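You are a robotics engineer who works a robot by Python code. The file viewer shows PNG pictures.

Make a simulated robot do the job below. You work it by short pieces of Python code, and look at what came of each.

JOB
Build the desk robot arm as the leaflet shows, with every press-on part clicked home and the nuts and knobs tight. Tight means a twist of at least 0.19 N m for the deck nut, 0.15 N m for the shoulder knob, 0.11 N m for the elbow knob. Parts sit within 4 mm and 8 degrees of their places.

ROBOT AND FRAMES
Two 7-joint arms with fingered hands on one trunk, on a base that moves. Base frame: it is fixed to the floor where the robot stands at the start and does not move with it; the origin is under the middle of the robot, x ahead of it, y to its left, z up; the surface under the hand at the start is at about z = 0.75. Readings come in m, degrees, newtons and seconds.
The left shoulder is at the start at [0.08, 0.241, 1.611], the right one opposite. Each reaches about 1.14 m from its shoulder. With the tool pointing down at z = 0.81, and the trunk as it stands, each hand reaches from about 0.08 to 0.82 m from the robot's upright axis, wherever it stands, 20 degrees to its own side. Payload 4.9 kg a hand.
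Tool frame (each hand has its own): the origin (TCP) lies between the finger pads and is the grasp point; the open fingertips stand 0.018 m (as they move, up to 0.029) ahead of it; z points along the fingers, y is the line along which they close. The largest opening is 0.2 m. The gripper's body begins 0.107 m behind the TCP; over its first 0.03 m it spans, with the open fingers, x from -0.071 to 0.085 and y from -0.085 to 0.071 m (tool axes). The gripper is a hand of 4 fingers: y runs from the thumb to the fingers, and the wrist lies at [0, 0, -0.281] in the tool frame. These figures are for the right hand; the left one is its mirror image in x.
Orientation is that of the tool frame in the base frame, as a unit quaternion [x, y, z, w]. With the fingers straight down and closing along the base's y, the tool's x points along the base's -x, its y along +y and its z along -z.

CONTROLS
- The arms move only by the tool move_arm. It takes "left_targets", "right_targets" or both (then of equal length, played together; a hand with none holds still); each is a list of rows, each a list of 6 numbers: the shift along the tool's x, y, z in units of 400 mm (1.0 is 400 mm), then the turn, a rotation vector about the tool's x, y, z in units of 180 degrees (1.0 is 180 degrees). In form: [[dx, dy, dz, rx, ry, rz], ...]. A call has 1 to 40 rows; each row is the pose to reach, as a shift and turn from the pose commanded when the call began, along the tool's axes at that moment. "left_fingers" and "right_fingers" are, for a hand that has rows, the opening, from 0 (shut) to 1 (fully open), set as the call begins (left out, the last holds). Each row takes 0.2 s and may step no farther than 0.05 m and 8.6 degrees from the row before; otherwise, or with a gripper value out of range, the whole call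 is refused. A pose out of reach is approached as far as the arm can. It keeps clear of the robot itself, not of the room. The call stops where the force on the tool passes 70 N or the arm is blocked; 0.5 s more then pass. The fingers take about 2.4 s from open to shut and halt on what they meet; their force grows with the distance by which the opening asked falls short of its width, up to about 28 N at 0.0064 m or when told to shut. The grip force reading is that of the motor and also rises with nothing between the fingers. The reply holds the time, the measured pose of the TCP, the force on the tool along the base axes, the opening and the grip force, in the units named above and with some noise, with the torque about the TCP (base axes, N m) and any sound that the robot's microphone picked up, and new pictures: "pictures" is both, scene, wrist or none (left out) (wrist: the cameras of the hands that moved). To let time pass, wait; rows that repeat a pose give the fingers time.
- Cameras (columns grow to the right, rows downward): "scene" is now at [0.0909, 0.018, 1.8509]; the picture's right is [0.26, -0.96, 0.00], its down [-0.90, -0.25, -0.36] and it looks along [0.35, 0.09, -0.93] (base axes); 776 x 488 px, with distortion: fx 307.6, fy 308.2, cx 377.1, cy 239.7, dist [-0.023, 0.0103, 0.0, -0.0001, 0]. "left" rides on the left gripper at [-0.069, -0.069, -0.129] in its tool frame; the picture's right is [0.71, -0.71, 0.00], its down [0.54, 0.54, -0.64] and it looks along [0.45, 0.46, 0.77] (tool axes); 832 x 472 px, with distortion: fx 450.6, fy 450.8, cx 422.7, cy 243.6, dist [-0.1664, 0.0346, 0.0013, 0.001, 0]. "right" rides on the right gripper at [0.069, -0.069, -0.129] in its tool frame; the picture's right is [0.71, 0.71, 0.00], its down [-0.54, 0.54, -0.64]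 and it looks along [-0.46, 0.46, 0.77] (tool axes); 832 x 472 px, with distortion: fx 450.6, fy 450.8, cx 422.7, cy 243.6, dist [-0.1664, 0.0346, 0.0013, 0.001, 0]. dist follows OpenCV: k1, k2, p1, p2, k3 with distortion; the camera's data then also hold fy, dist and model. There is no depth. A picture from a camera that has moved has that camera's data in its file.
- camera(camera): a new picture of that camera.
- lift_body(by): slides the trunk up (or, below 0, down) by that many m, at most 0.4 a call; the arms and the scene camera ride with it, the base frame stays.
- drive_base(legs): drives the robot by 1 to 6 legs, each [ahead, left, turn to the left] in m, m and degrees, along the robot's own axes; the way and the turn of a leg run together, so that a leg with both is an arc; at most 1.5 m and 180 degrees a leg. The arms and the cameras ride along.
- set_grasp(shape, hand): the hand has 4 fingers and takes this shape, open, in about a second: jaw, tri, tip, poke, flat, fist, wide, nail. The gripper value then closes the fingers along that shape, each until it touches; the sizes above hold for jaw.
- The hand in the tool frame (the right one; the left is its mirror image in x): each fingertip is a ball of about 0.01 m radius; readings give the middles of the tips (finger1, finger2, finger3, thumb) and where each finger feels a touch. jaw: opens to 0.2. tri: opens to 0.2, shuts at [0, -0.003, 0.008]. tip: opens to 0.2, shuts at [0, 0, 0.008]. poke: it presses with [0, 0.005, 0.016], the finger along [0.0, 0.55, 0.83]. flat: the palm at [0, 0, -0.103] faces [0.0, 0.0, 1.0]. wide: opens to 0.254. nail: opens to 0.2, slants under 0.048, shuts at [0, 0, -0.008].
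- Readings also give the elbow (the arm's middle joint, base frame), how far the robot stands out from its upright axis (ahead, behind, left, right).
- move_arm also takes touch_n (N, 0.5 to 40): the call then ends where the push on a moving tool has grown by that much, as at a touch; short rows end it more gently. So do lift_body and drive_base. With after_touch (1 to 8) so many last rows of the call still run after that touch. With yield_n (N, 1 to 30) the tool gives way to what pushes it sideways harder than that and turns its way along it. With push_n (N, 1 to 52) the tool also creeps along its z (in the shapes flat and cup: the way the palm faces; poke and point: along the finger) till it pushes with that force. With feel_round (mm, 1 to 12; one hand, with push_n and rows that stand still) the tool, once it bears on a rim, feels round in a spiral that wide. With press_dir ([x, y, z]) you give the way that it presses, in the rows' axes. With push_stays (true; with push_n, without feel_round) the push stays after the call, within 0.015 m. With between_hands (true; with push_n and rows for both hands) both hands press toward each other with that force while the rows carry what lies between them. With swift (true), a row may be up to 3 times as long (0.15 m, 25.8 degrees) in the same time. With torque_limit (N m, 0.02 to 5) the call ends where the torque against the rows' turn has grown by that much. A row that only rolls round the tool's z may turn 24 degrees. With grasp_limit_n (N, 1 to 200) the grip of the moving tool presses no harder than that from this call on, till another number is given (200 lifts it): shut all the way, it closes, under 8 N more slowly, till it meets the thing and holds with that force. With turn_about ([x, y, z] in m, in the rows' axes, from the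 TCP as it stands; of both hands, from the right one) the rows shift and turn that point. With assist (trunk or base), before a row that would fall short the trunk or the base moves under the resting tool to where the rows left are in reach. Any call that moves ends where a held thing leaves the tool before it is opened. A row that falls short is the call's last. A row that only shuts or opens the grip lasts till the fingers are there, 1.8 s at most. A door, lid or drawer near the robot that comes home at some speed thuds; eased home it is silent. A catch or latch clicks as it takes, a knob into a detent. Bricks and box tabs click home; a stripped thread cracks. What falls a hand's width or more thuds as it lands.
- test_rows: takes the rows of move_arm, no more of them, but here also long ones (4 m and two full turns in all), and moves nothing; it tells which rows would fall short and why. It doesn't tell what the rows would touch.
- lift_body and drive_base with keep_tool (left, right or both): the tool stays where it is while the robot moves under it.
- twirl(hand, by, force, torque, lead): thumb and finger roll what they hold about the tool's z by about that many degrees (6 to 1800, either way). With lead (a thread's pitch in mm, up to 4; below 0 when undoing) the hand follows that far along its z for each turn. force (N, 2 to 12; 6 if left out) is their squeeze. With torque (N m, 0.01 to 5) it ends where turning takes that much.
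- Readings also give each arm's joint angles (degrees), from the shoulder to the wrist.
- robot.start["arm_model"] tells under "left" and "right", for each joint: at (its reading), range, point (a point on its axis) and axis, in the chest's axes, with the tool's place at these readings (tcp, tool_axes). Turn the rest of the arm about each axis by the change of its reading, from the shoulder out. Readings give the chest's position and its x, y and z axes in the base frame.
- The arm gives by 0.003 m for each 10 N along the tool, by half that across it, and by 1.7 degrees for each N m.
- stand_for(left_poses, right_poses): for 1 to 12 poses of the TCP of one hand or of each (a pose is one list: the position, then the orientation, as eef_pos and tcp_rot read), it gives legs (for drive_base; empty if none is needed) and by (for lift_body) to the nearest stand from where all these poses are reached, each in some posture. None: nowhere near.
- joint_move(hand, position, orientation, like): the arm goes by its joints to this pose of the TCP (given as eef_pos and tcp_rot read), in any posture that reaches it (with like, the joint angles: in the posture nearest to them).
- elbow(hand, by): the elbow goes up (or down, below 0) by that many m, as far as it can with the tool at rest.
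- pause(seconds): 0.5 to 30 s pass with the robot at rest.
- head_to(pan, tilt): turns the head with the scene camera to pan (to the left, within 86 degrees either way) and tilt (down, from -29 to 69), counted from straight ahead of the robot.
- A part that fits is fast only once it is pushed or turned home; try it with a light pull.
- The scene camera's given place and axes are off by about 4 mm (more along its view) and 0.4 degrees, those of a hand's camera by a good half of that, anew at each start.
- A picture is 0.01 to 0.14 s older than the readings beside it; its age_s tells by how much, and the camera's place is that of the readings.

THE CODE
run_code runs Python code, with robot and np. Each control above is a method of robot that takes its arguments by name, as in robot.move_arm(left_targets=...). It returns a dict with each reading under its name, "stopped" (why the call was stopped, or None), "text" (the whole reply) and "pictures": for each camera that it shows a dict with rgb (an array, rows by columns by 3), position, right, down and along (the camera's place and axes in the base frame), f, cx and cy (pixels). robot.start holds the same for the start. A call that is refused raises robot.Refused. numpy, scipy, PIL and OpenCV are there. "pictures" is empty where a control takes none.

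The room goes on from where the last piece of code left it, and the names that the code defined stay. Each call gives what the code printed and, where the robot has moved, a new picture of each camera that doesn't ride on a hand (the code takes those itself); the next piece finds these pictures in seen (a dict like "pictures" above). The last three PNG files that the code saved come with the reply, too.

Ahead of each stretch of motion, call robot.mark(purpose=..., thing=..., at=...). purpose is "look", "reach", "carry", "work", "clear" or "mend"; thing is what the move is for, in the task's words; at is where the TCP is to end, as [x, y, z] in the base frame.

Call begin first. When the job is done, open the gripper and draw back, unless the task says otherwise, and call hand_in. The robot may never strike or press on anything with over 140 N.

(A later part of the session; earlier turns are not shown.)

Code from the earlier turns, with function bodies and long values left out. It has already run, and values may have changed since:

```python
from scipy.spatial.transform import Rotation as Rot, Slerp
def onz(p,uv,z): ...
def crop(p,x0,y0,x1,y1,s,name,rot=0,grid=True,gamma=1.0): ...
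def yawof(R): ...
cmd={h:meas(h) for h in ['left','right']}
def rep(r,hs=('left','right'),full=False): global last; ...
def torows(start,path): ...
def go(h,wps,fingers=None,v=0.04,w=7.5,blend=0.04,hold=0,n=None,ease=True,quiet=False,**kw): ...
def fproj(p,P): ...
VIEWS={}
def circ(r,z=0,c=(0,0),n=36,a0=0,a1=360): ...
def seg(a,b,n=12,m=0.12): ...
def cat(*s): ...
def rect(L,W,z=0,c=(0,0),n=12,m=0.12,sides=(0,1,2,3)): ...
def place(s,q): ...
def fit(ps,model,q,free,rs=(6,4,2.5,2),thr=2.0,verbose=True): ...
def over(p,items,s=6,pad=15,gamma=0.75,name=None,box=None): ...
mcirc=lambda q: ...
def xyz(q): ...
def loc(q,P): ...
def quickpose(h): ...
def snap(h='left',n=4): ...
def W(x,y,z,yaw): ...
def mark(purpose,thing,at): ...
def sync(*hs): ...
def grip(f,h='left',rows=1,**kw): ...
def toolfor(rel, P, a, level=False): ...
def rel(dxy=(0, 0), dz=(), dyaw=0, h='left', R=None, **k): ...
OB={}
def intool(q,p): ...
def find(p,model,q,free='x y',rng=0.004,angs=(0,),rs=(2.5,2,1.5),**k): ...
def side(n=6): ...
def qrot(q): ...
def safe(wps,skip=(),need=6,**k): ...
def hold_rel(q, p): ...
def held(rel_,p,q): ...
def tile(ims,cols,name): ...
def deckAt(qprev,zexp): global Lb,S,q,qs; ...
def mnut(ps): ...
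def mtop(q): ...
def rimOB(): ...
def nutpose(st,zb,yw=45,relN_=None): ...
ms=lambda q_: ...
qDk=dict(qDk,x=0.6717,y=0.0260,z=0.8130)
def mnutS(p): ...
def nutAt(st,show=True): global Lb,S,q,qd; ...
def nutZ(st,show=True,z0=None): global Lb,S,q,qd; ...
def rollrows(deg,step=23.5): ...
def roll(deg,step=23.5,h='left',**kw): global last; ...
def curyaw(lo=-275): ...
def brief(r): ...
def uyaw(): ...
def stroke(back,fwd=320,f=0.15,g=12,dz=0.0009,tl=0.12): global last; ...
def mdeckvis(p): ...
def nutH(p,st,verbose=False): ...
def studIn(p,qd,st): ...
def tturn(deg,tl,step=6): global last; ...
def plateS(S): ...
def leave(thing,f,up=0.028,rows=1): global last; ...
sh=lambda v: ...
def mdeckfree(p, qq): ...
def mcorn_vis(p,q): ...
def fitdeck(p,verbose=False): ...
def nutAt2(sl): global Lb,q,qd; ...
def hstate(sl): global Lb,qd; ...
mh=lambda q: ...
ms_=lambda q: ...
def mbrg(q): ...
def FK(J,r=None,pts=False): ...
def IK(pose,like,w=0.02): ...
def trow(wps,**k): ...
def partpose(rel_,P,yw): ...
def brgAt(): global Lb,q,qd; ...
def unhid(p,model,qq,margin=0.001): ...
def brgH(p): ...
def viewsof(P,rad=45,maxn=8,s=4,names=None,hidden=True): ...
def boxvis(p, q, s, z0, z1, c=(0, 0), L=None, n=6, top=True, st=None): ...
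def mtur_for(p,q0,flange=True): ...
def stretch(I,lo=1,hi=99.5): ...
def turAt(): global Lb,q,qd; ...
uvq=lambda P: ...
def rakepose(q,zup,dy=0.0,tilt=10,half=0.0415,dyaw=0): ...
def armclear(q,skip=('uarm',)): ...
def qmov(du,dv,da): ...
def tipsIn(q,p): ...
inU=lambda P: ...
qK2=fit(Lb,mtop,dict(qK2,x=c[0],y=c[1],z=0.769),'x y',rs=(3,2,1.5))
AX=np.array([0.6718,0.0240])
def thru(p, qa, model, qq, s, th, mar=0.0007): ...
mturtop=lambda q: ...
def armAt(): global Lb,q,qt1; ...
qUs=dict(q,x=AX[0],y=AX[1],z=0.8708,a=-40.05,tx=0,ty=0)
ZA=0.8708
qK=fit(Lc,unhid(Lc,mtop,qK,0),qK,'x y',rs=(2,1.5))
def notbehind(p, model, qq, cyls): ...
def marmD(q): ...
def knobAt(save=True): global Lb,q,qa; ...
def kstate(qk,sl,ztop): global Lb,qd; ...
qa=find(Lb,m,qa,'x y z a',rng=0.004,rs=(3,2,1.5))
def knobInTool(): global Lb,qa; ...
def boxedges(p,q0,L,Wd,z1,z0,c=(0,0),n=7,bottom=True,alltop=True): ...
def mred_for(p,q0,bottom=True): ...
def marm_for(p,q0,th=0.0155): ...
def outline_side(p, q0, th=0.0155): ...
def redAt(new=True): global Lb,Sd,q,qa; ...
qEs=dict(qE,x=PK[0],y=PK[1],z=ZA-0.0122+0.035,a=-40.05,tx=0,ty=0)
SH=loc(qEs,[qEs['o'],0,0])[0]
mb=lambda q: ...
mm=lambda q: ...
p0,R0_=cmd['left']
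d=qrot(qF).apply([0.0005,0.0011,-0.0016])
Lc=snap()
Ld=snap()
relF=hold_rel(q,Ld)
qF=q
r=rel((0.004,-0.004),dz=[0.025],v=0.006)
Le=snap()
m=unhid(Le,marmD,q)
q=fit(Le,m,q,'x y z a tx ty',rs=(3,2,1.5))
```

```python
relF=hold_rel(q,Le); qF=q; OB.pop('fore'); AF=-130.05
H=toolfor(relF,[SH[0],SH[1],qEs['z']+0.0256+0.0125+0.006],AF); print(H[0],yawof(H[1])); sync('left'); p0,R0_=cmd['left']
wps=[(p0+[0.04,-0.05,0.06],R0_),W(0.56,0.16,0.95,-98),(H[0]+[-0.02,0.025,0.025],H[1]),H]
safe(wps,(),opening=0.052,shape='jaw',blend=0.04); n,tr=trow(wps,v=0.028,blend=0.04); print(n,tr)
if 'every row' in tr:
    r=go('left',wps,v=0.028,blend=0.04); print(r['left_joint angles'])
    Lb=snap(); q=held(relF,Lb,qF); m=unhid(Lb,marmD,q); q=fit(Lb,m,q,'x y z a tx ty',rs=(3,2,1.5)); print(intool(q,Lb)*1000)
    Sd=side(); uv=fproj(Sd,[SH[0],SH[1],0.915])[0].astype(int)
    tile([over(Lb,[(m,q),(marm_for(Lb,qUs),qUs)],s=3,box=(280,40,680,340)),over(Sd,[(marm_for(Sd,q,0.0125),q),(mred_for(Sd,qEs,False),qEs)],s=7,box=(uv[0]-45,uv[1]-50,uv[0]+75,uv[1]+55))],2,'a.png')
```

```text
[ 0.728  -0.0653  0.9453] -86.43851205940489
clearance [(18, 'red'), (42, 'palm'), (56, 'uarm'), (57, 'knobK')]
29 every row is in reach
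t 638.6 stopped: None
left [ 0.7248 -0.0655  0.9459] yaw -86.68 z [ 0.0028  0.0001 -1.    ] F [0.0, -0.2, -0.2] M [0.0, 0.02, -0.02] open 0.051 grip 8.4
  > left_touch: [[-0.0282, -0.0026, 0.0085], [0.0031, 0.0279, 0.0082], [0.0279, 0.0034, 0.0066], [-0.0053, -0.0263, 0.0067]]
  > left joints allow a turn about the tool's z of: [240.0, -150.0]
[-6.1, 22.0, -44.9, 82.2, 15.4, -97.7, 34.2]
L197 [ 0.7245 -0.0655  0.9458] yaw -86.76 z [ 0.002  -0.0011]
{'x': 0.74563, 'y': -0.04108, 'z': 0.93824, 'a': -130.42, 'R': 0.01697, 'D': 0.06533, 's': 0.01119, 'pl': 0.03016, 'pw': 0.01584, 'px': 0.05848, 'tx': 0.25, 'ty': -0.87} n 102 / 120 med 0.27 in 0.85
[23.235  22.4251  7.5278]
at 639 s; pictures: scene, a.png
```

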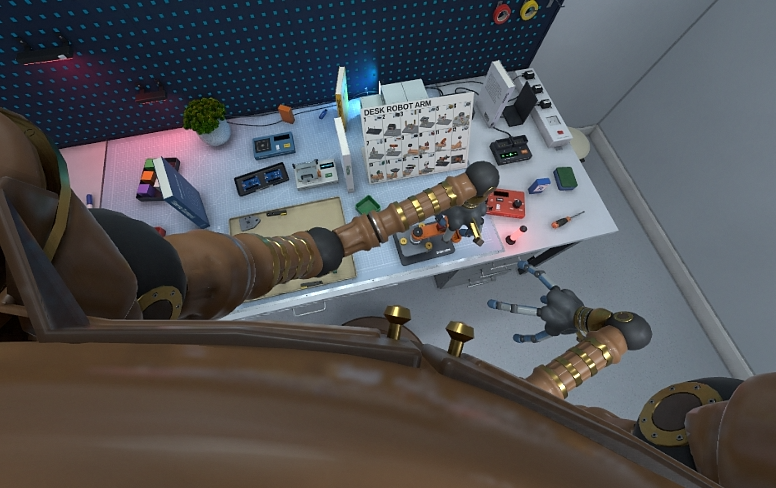

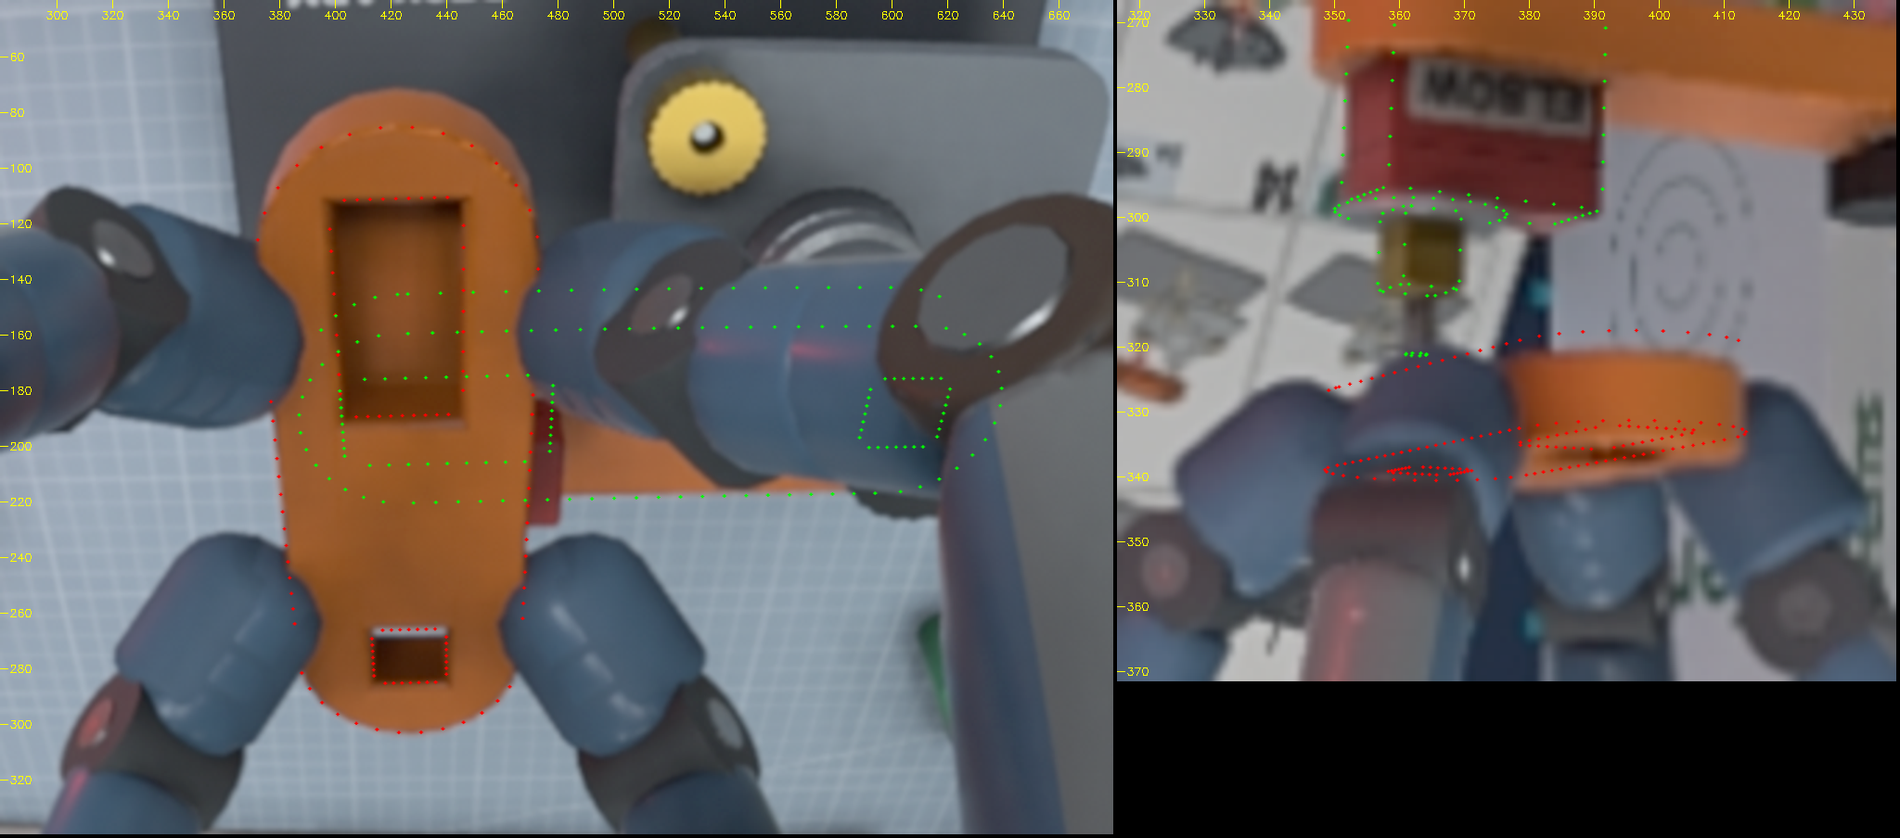

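```python
relF=hold_rel(q,Lb); qF=q
def Wm(model,q):
    # a part's model in the base frame
    return place(model(q),q)
def hidebar(p,model,qq,qbar,th,mar=0.001):
    P,T=model(qq); Pw=place((P,T),qq)[0]; Ri=qrot(qbar).inv(); c=Ri.apply(p['position']-xyz(qbar)); Q=Ri.apply(Pw-xyz(qbar)); ok=np.ones(len(P),bool)
    for z in np.linspace(0,-th,4):
        k=(z-c[2])/(Q[:,2]-c[2]); X=c+(Q-c)*k[:,None]; ok&=~((np.hypot(X[:,0]-np.clip(X[:,0],0,qbar['D']),X[:,1])<qbar['R']+mar)&(k<0.995))
    return lambda q_:tuple(x[ok] for x in model(q_))
Q0=dict(x=AX[0],y=AX[1],z=0.813,a=-40.05,tx=0,ty=0)   # the assembly's frame: the turret's axis at the deck's top
def toA(P,T): Ri=qrot(Q0).inv(); return Ri.apply(P-xyz(Q0)),Ri.apply(T)
def asm_for(p,parts):
    out=[]
    if 'deck' in parts:
        qq=dict(qDk,x=AX[0],y=AX[1],z=0.813,a=-40.05); out.append(Wm(lambda q:cat(mdeckvis(p)(q),mcorn_vis(p,q)),qq))
    if 'uarm' in parts: out.append(Wm(lambda q:cat(seg((0,q['R'],0),(q['D'],q['R'],0),22,0.02),seg((0,-q['R'],0),(q['D'],-q['R'],0),22,0.02),circ(q['R'],0,(q['D'],0),12,-90,90)),qUs))
    if 'red' in parts: out.append(Wm(boxedges(p,qEs,'L','W',lambda q:0,lambda q:-0.02,n=10,bottom=False),qEs))
    if 'knob' in parts: out.append(Wm(mcirc,dict(x=AX[0],y=AX[1],z=ZA+0.0137,a=0,r=0.0167)))
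    PT=toA(*cat(*out)); return lambda q:PT
def foreAt(new=True):
    global Lb,q,qa,Sd
    if new: Lb=snap()
    q=held(relF,Lb,qF); m=unhid(Lb,marmD,q); q=fit(Lb,m,q,'x y z a tx ty',rs=(3,2,1.5),verbose=False); print('in tool',intool(q,Lb)*1000,'tilt',round(q['tx'],2),round(q['ty'],2),'a',q['a'])
    ma=asm_for(Lb,('deck','uarm','red','knob')); ma=notbehind(Lb,hidebar(Lb,hidebar(Lb,unhid(Lb,ma,Q0),Q0,q,0.0125),Q0,qUs,0.0155,-0.0005),Q0,[]); qa=find(Lb,ma,Q0,'x y z a',rng=0.003,rs=(2.5,2,1.5))
    sh=qrot(Q0).inv().apply(SH-xyz(Q0)); e=loc(q,[0,0,-0.0125])[0]-loc(qa,sh+[0,0,0.0149])[0]; print('hand: hole foot from the square top',e*1000,'angle',(q['a']-qa['a']+135)%90-45)
    Sd=side(); hid=Sd|{'hand':'left','pos0':Lb['pos0'],'R0':Lb['R0'],'r':Lb['r']}
    mf=unhid(hid,marm_for(Sd,q,0.0125),q,0.001); qf_=find(Sd,mf,dict(q,z=q['z']+0.002),'x z',rng=0.001,rs=(2.5,2,1.5),verbose=False); mr=unhid(hid,mred_for(Sd,qEs,False),qEs,0.001); qr_=fit(Sd,mr,qEs,'x z',rs=(2,1.5),verbose=False)
    es=loc(qf_,[0,0,-0.0125])[0]-loc(qr_,[qEs['o'],0,0.0149])[0]; print('side:',es*1000)
    dh=xyz(q)-Lb['position']; ds=xyz(q)-Sd['position']; A=np.zeros((3,3)); b=np.zeros(3)
    for d_,e_,w in ((dh,e,0.15),(ds,es,0.0)):
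        d_=d_/np.linalg.norm(d_); M=np.eye(3)-(1-w)*np.outer(d_,d_); A+=M; b+=M@e_
    ej=np.linalg.solve(A,b); print('joint',ej*1000)
    uv=fproj(Sd,[SH[0],SH[1],0.915])[0].astype(int)
    tile([over(Lb,[(m,q),(ma,qa)],s=3,box=(340,30,690,320)),over(Sd,[(mf,qf_),(mr,qr_)],s=8,box=(uv[0]-35,uv[1]-45,uv[0]+65,uv[1]+45))],2,'a.png'); return ej
e=foreAt(False)
```

```text
in tool [23.2367 22.4277  7.5307] tilt 0.26 -0.86 a -130.41562793882986
{'x': 0.6712, 'y': 0.02434, 'z': 0.81074, 'a': -39.38, 'tx': 0, 'ty': 0} n 84 / 87 med 0.40 in 0.86
hand: hole foot from the square top [-2.9885 -1.6525 19.5025] angle -1.032662601071081
side: [-2.6118  0.1866 19.3246]
joint [-3.0471 -1.6539 19.5027]
at 639 s; pictures: a.png
```

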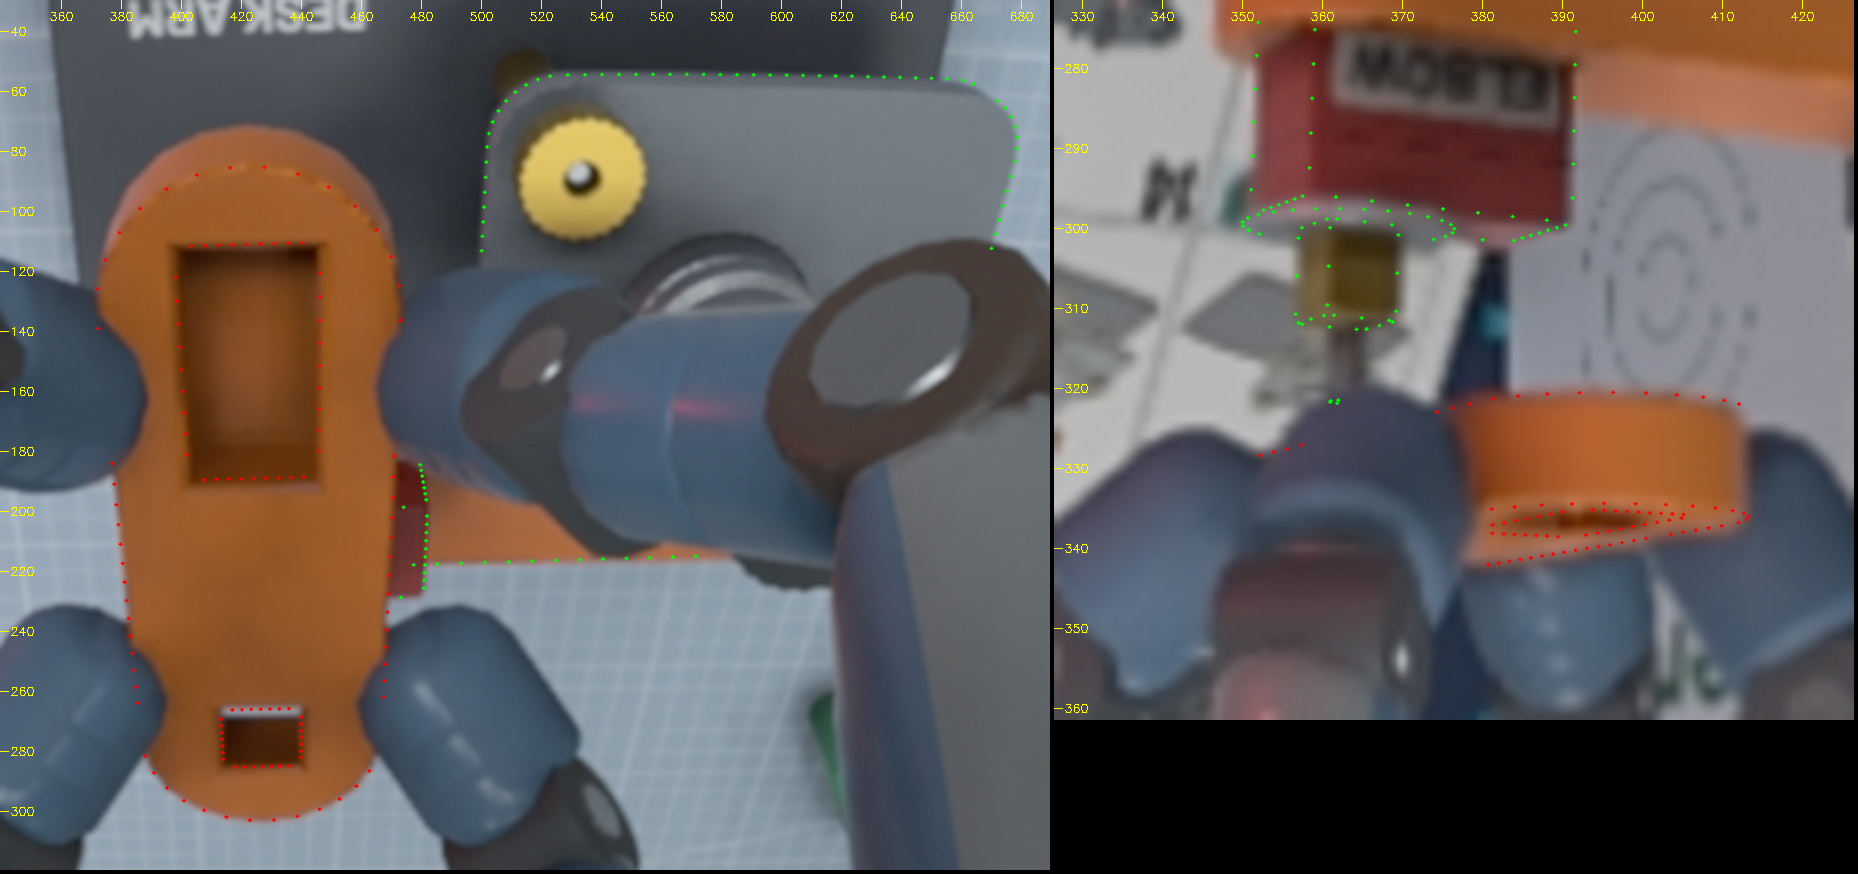

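```python
tile([crop(VIEWS['RA'],0,0,832,472,2,None,rot=180),crop(VIEWS['RB'],0,0,832,472,2,None,rot=180)],1,'a.png')
```

```text
at 639 s; pictures: a.png
```

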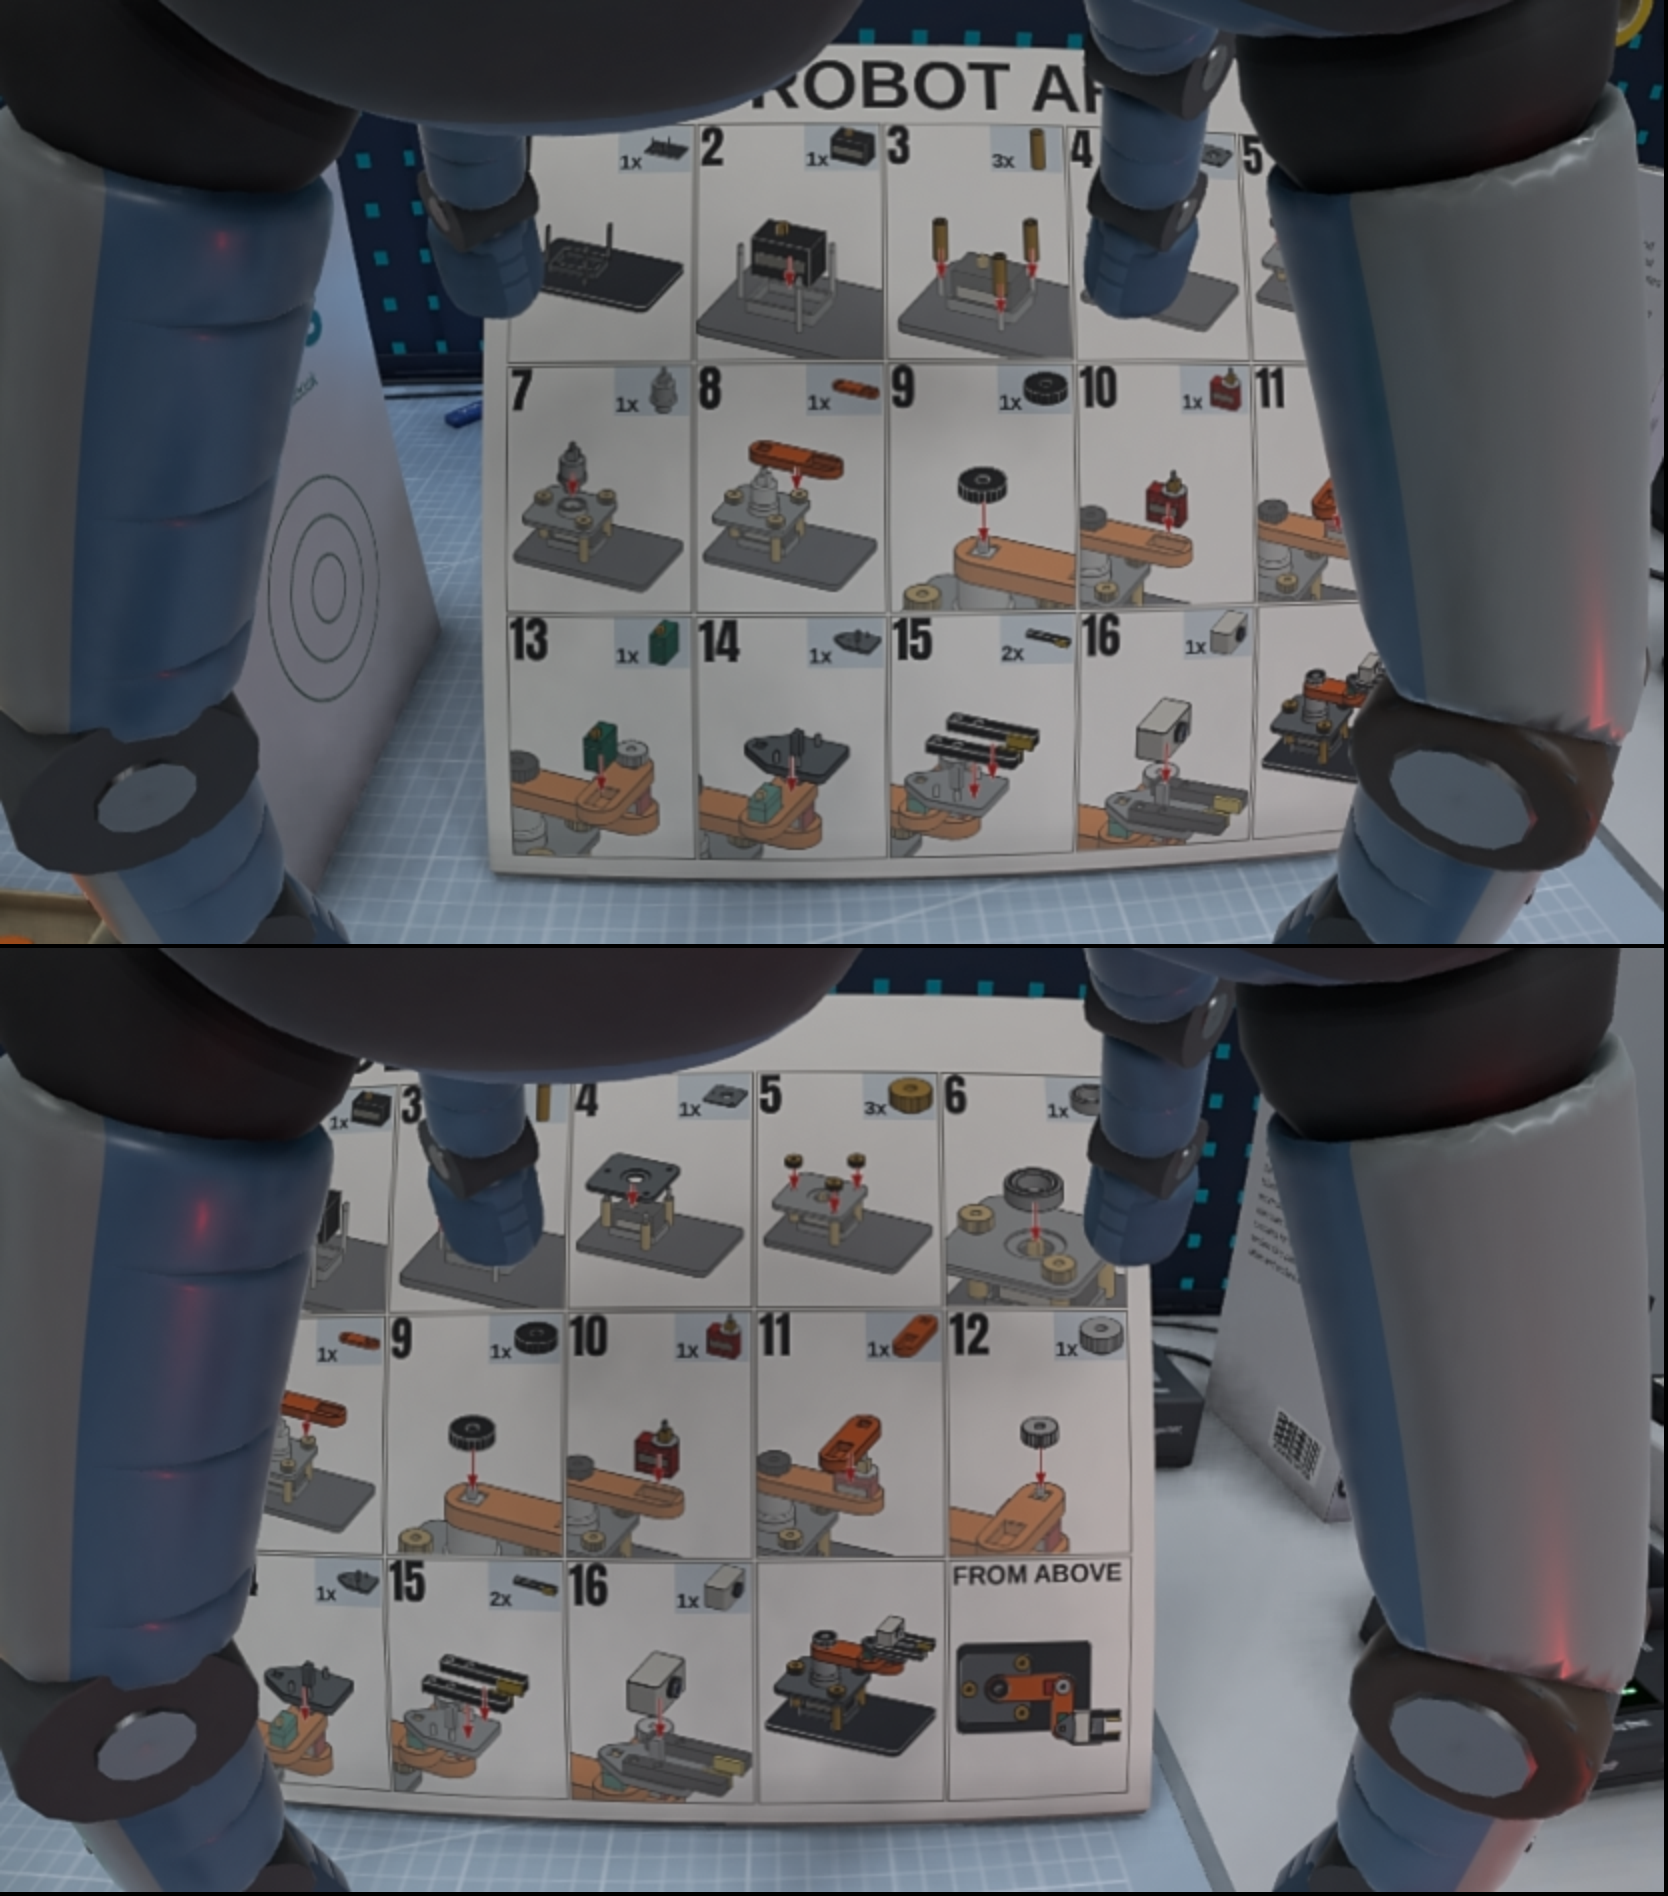

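```python
sync('left'); p0,R0_=cmd['left']; Rn=Rot.from_euler('z',0.5,degrees=True)*R0_
# hole position relative to TCP: yaw change moves it slightly
dyawshift=Rn.apply(relF[0])-R0_.apply(relF[0]); d=np.array([0.00305,0.00165,0])-dyawshift*[1,1,0]
mark('carry','forearm',p0+d+[0,0,-0.017])
r=rel(d[:2],[-0.003,-0.0165],R=Rn,v=0.006,blend=0.004,touch_n=2.5)
ej=foreAt()
```

```text
t 640.2 stopped: None
left [ 0.7267 -0.0644  0.9282] yaw -86.19 z [ 0.0014  0.0015 -1.    ] F [0.2, -1.4, 0.4] M [0.0, 0.05, 0.01] open 0.051 grip 7.9
  > left_touch: [[-0.0286, -0.0018, 0.009], [0.0028, 0.0282, 0.0076], [0.0284, 0.0033, 0.0071], [-0.0053, -0.0265, 0.0061]]
  > left joints allow a turn about the tool's z of: [240.0, -150.0]
L198 [ 0.7276 -0.0651  0.9289] yaw -86.19 z [ 0.0011 -0.0004]
in tool [23.1513 22.4292  7.4532] tilt 0.35 -0.45 a -129.93973348217997
{'x': 0.67227, 'y': 0.02256, 'z': 0.81258, 'a': -39.99, 'tx': 0, 'ty': 0} n 63 / 80 med 0.23 in 0.94
hand: hole foot from the square top [-0.6587  1.5191  0.9222] angle 0.04952980520462802
side: [0.1827 1.1599 1.9641]
joint [-0.3459  1.1949  1.6029]
at 640 s; pictures: scene, a.png
```

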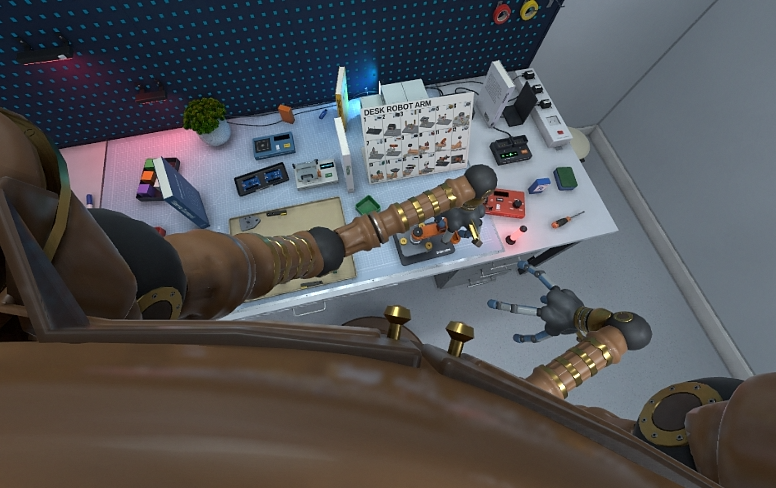

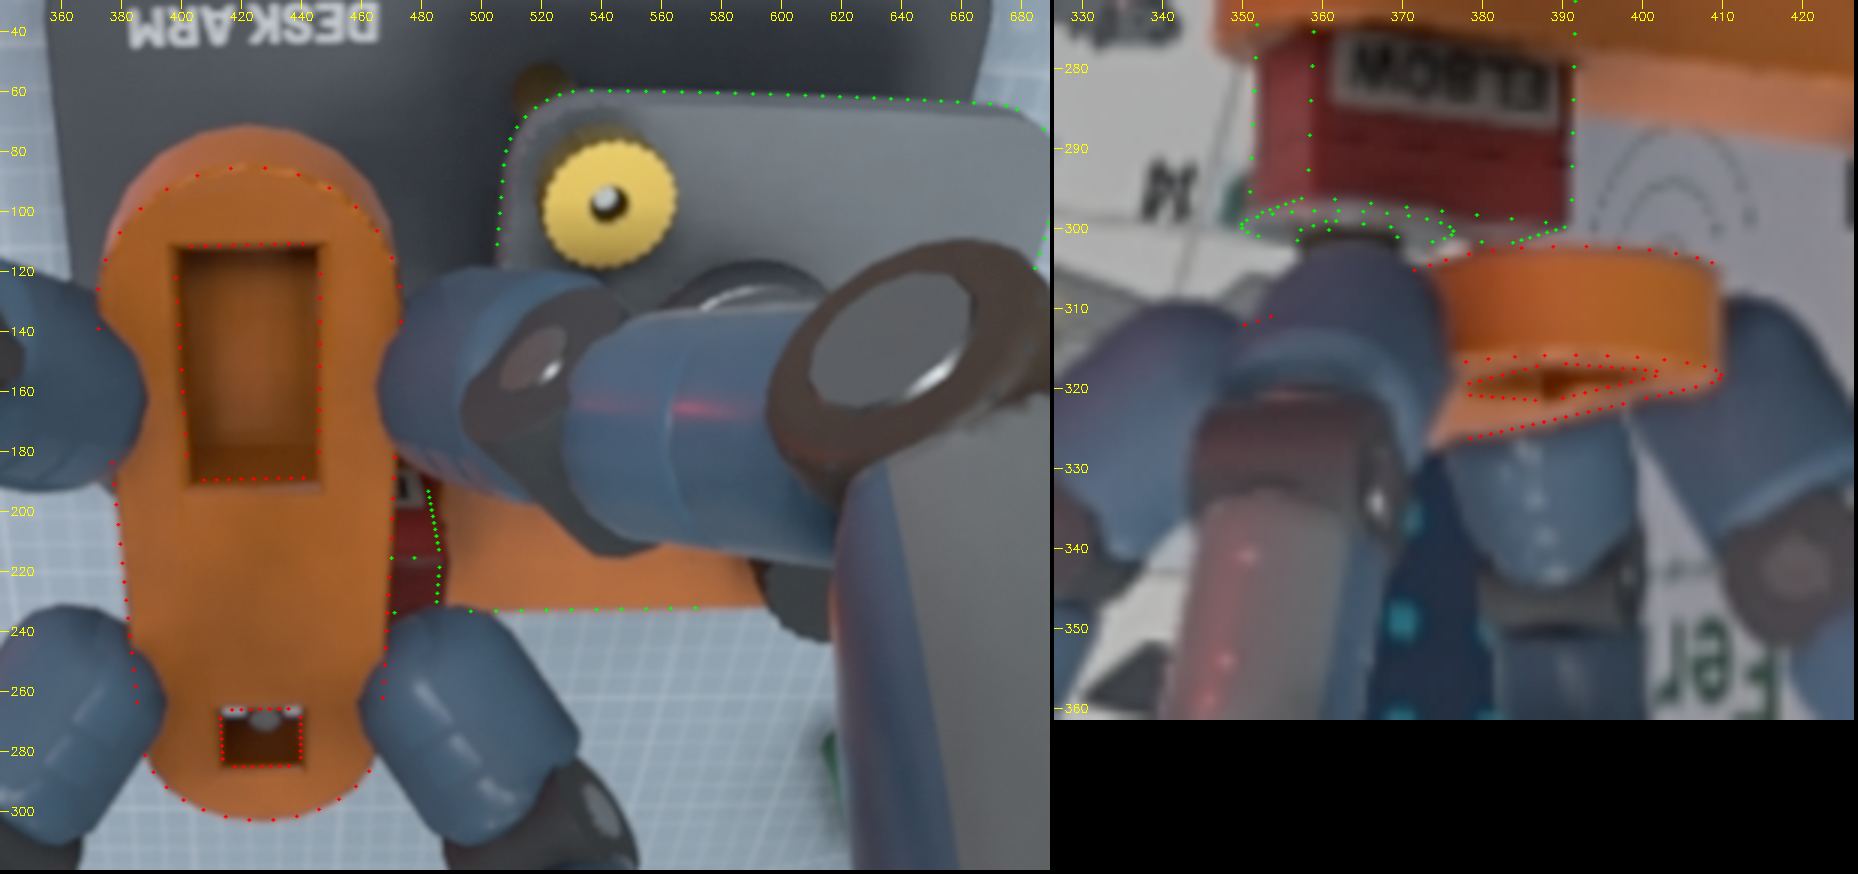

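```python
im=over(Lb,[(lambda q_:rect(q_['s'],q_['s'],0,(0,0),7,0.15),q)],s=20,box=(405,255,450,295),gamma=0.6,name='a.png')
st=dict(x=q['x'],y=q['y'],z=q['z']-0.0034,a=0,r=0.0019)
for dz in (0.0022,0.0034,0.0046):
    P=onz(Lb,[428,269.7],q['z']-dz); print(dz,(P-xyz(q))*1000, qrot(q).inv().apply(P-xyz(q))*1000)
```

```text
0.0022 [-1.3863 -0.6308 -2.2   ] [ 1.3949 -0.6623 -2.1852]
0.0034 [-0.6411  0.2387 -3.4   ] [ 0.2616 -0.6516 -3.3963]
0.0046 [ 0.1041  1.1082 -4.6   ] [-0.8717 -0.6408 -4.6074]
at 640 s; pictures: a.png
```

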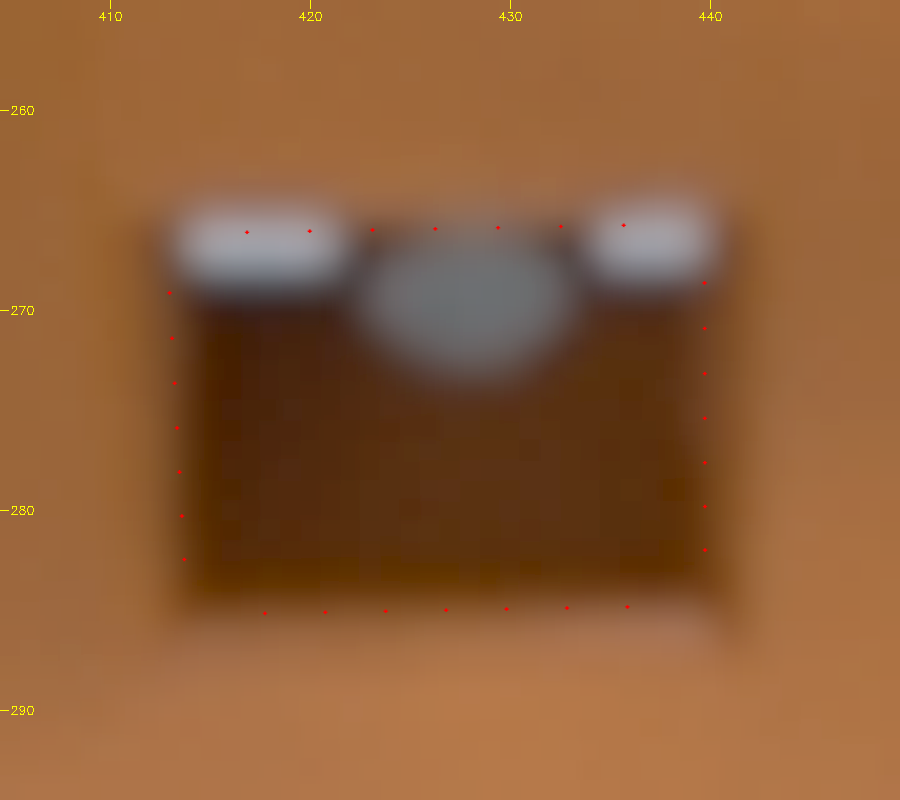

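```python
p0=cmd['left'][0]; mark('carry','forearm',p0+[-0.0006,-0.0001,-0.015])
r=rel((-0.0006,-0.0001),[-0.0005,-0.018],v=0.002,blend=0.001,touch_n=3)
print((quickpose('left')[0]-p0)*1000)
ej=foreAt()
```

```text
t 642.9 stopped: stopped in row 11 (left hand): the force on the tool changed by as much as was asked; the commanded pose now lies on the row's line, as far along as the tool got
left [ 0.7285 -0.0635  0.9143] yaw -86.11 z [-0.0015  0.0014 -1.    ] F [-0.8, 0.7, 1.2] M [0.01, 0.03, 0.0] open 0.051 grip 7.5
  > left_touch: [[-0.0288, -0.0015, 0.0092], [0.0043, 0.0282, 0.0091], [0.0286, 0.005, 0.007], [-0.0048, -0.0269, 0.0073]]
  > left joints allow a turn about the tool's z of: [240.0, -150.0]
  > stopped in row 11 (left hand): the force on the tool changed by as much as was asked; the commanded pose now lies on the row's line, as far along as the tool got
[  0.0187  -0.6238 -13.8643]
L199 [ 0.7276 -0.0646  0.9154] yaw -86.19 z [-0.001   0.0021]
in tool [23.261  21.1408  6.3541] tilt -2.89 -3.97 a -129.02962828880044
{'x': 0.67186, 'y': 0.0245, 'z': 0.8112, 'a': -40.21, 'tx': 0, 'ty': 0} n 57 / 70 med 0.13 in 0.93
hand: hole foot from the square top [ -0.5119  -0.2797 -10.0911] angle 1.1761535078652798
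side: [ -6.0982  -0.5843 -11.2389]
joint [ -3.3969  -0.2491 -10.4058]
at 643 s; pictures: scene, a.png
```

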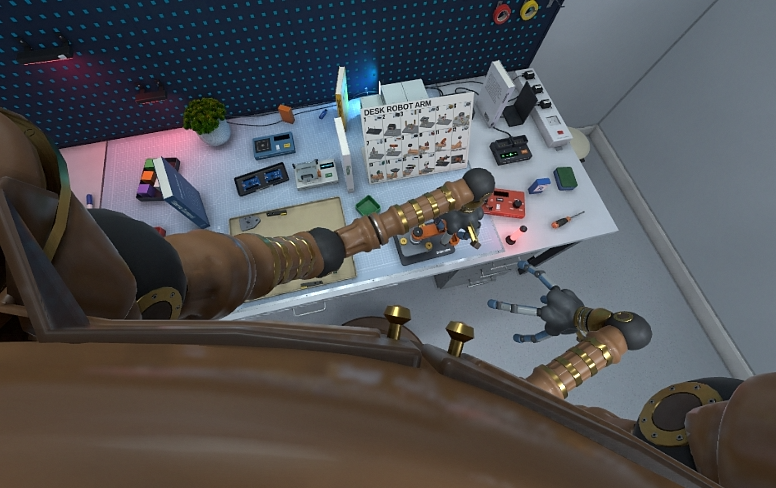

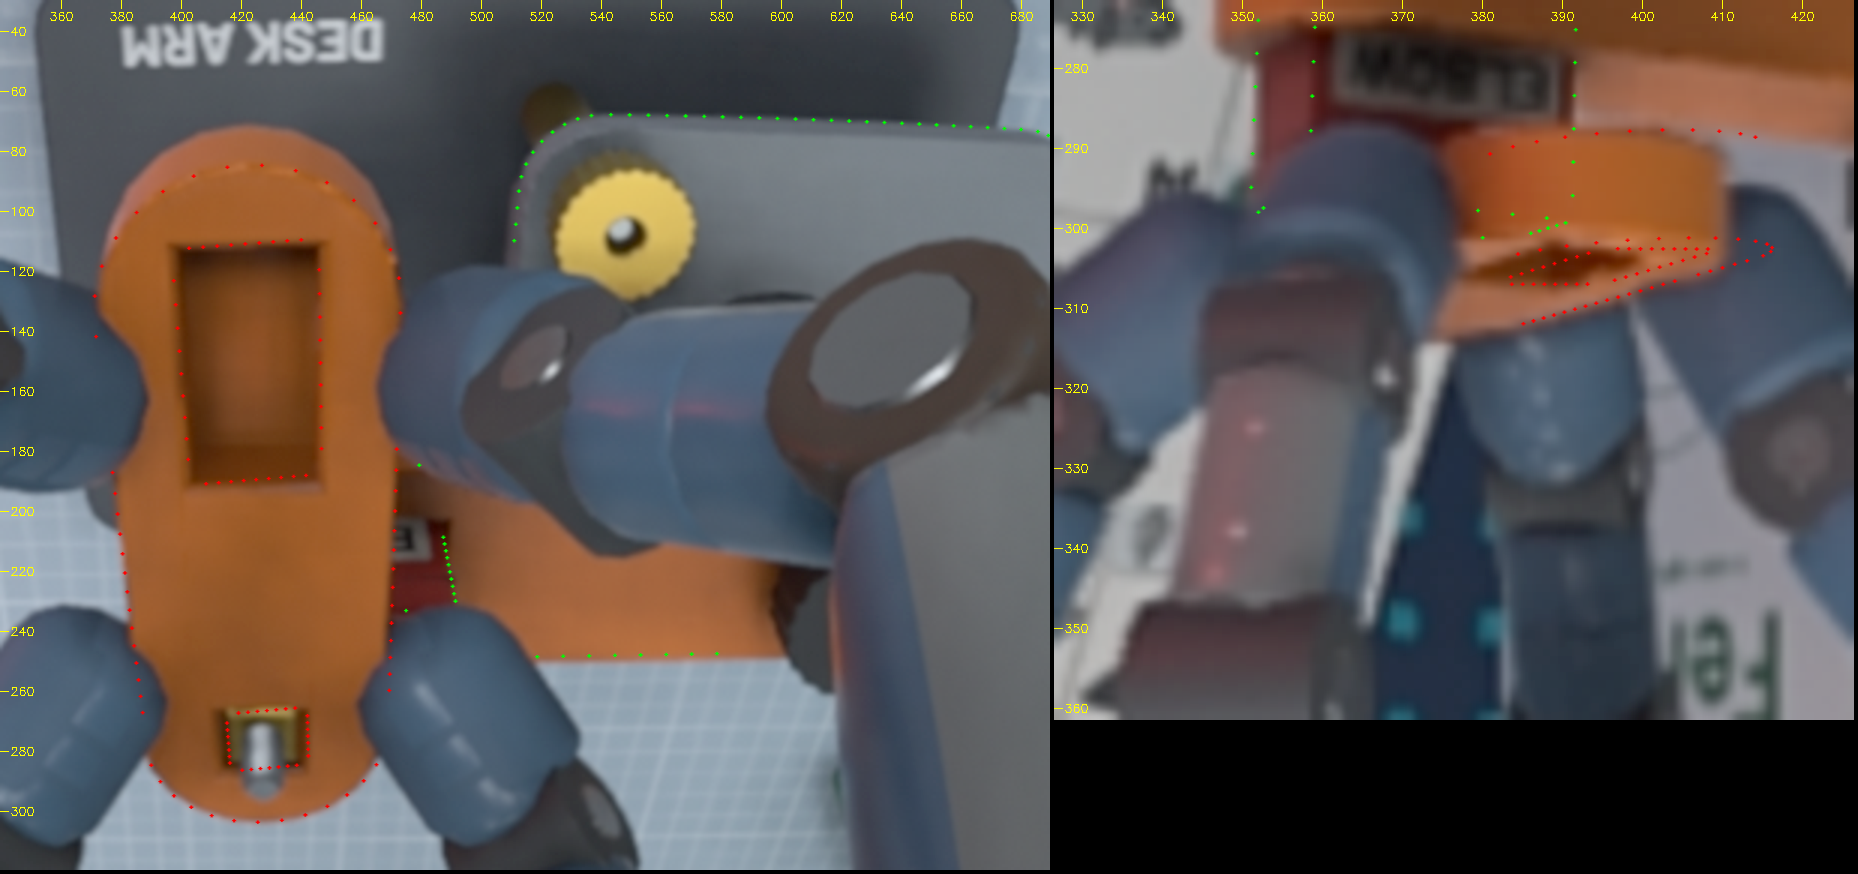

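```python
p0=cmd['left'][0]; mark('work','forearm',p0+[0,0,-0.002])
r=rel((0,0),[-0.004],v=0.001,touch_n=6,ease=False)
print((quickpose('left')[0]-p0)*1000)
```

```text
t 644.5 stopped: stopped in row 5 (left hand): the force on the tool changed by as much as was asked; the commanded pose now lies on the row's line, as far along as the tool got
left [ 0.7283 -0.0637  0.9144] yaw -86.19 z [ 0.  0. -1.] F [0.1, 0.7, -0.1] M [-0.08, 0.03, 0.06] open 0.0512 grip 7.9
  > left_touch: [[-0.0275, -0.0031, 0.0102], [0.004, 0.0283, 0.01], [0.0276, 0.0032, 0.0067], [-0.0045, -0.0264, 0.0069]]
  > left joints allow a turn about the tool's z of: [240.0, -150.0]
  > heard: snap
  > stopped in row 5 (left hand): the force on the tool changed by as much as was asked; the commanded pose now lies on the row's line, as far along as the tool got
[-0.3666 -0.0179  0.1016]
at 644 s; pictures: scene
```

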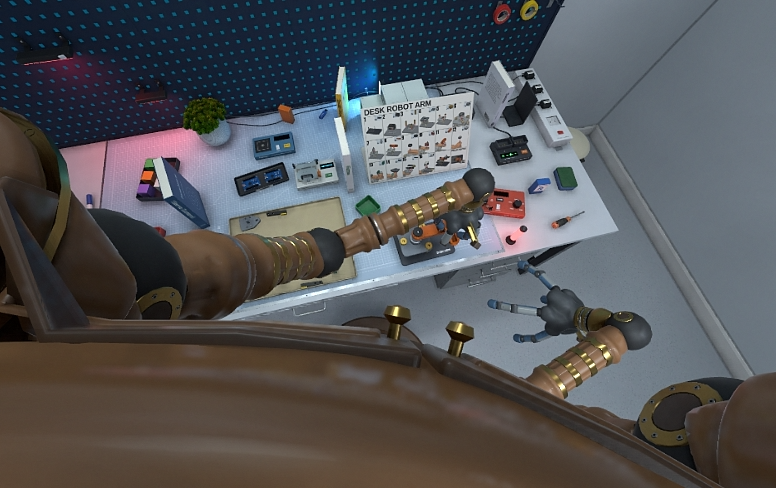

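```python
Lb=snap(); q=held(relF,Lb,qF); m=unhid(Lb,marmD,q); q=fit(Lb,m,q,'x y z a',rs=(3,2,1.5)); print(intool(q,Lb)*1000)
ma=asm_for(Lb,('deck','uarm','red')); ma=notbehind(Lb,hidebar(Lb,hidebar(Lb,unhid(Lb,ma,Q0),Q0,q,0.0125),Q0,qUs,0.0155,-0.0005),Q0,[]); qa=find(Lb,ma,Q0,'x y z a',rng=0.003,rs=(2.5,2,1.5))
print('fore in assembly',qrot(qa).inv().apply(xyz(q)-xyz(qa))*1000,q['a']-qa['a'],'SH',qrot(Q0).inv().apply(SH-xyz(Q0))*1000,Q0)
Sd=side(); uv=fproj(Sd,[SH[0],SH[1],0.9])[0].astype(int)
tile([over(Lb,[(m,q),(ma,qa)],s=3,box=(340,30,690,320)),crop(Sd,uv[0]-35,uv[1]-45,uv[0]+65,uv[1]+45,8,None,rot=180,gamma=0.7)],2,'a.png')
print(qK2,qK); print({k:OB[k].shape for k in OB}); print(OB['red'][:3],OB['uarm'][:2])
```

```text
L200 [ 0.7274 -0.0648  0.9155] yaw -86.21 z [-0.0005  0.0003]
{'x': 0.74844, 'y': -0.03986, 'z': 0.90776, 'a': -129.95, 'R': 0.01697, 'D': 0.06533, 's': 0.01119, 'pl': 0.03016, 'pw': 0.01584, 'px': 0.05848, 'tx': np.float64(0.34), 'ty': np.float64(-0.72)} n 86 / 121 med 0.30 in 0.85
[23.5296 22.6365  7.7257]
{'x': 0.67254, 'y': 0.02289, 'z': 0.81358, 'a': -40.15, 'tx': 0, 'ty': 0} n 56 / 68 med 0.11 in 0.93
fore in assembly [98.4762  0.9677 94.1774] -89.80629613486298 SH [100.4067  -0.      80.6   ] {'x': np.float64(0.6718), 'y': np.float64(0.024), 'z': 0.813, 'a': -40.05, 'tx': 0, 'ty': 0}
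{'x': 0.5007347908079975, 'y': 0.34081720983733554, 'z': 0.769, 'a': 0, 'r': 0.012530362883333951, 'rh': 0.0038549158273880734} {'x': 0.4815944188301388, 'y': 0.26540902447501286, 'z': np.float64(0.7814137550386092), 'a': 0, 'r': 0.0167, 'rh': 0.004539797406283241, 'tx': 0, 'ty': 0}
{'whitebook': (27, 4), 'greenbook': (24, 4), 'bluebook': (27, 4), 'jig': (104, 4), 'boards': (35, 4), 'bin': (1, 4), 'leaflet': (365, 4), 'reddev': (25, 4), 'cam': (27, 4), 'green': (5, 4), 'silver': (1, 4), 'palm': (8, 4), 'studB': (1, 4), 'studF': (1, 4), 'studS': (1, 4), 'fing1': (12, 4), 'fing2': (12, 4), 'deck': (81, 4), 'rim': (360, 4), 'brg': (1, 4), 'turret': (4, 4), 'uarm': (11, 4), 'knobK': (1, 4), 'red': (7, 4)}
[[ 0.733  -0.0275  0.0125  0.8936]
 [ 0.7387 -0.0322  0.0125  0.8936]
 [ 0.7443 -0.0369  0.0125  0.8936]] [[0.6718 0.024  0.0198 0.8708]
 [0.6795 0.0176 0.0198 0.8708]]
at 644 s; pictures: a.png
```

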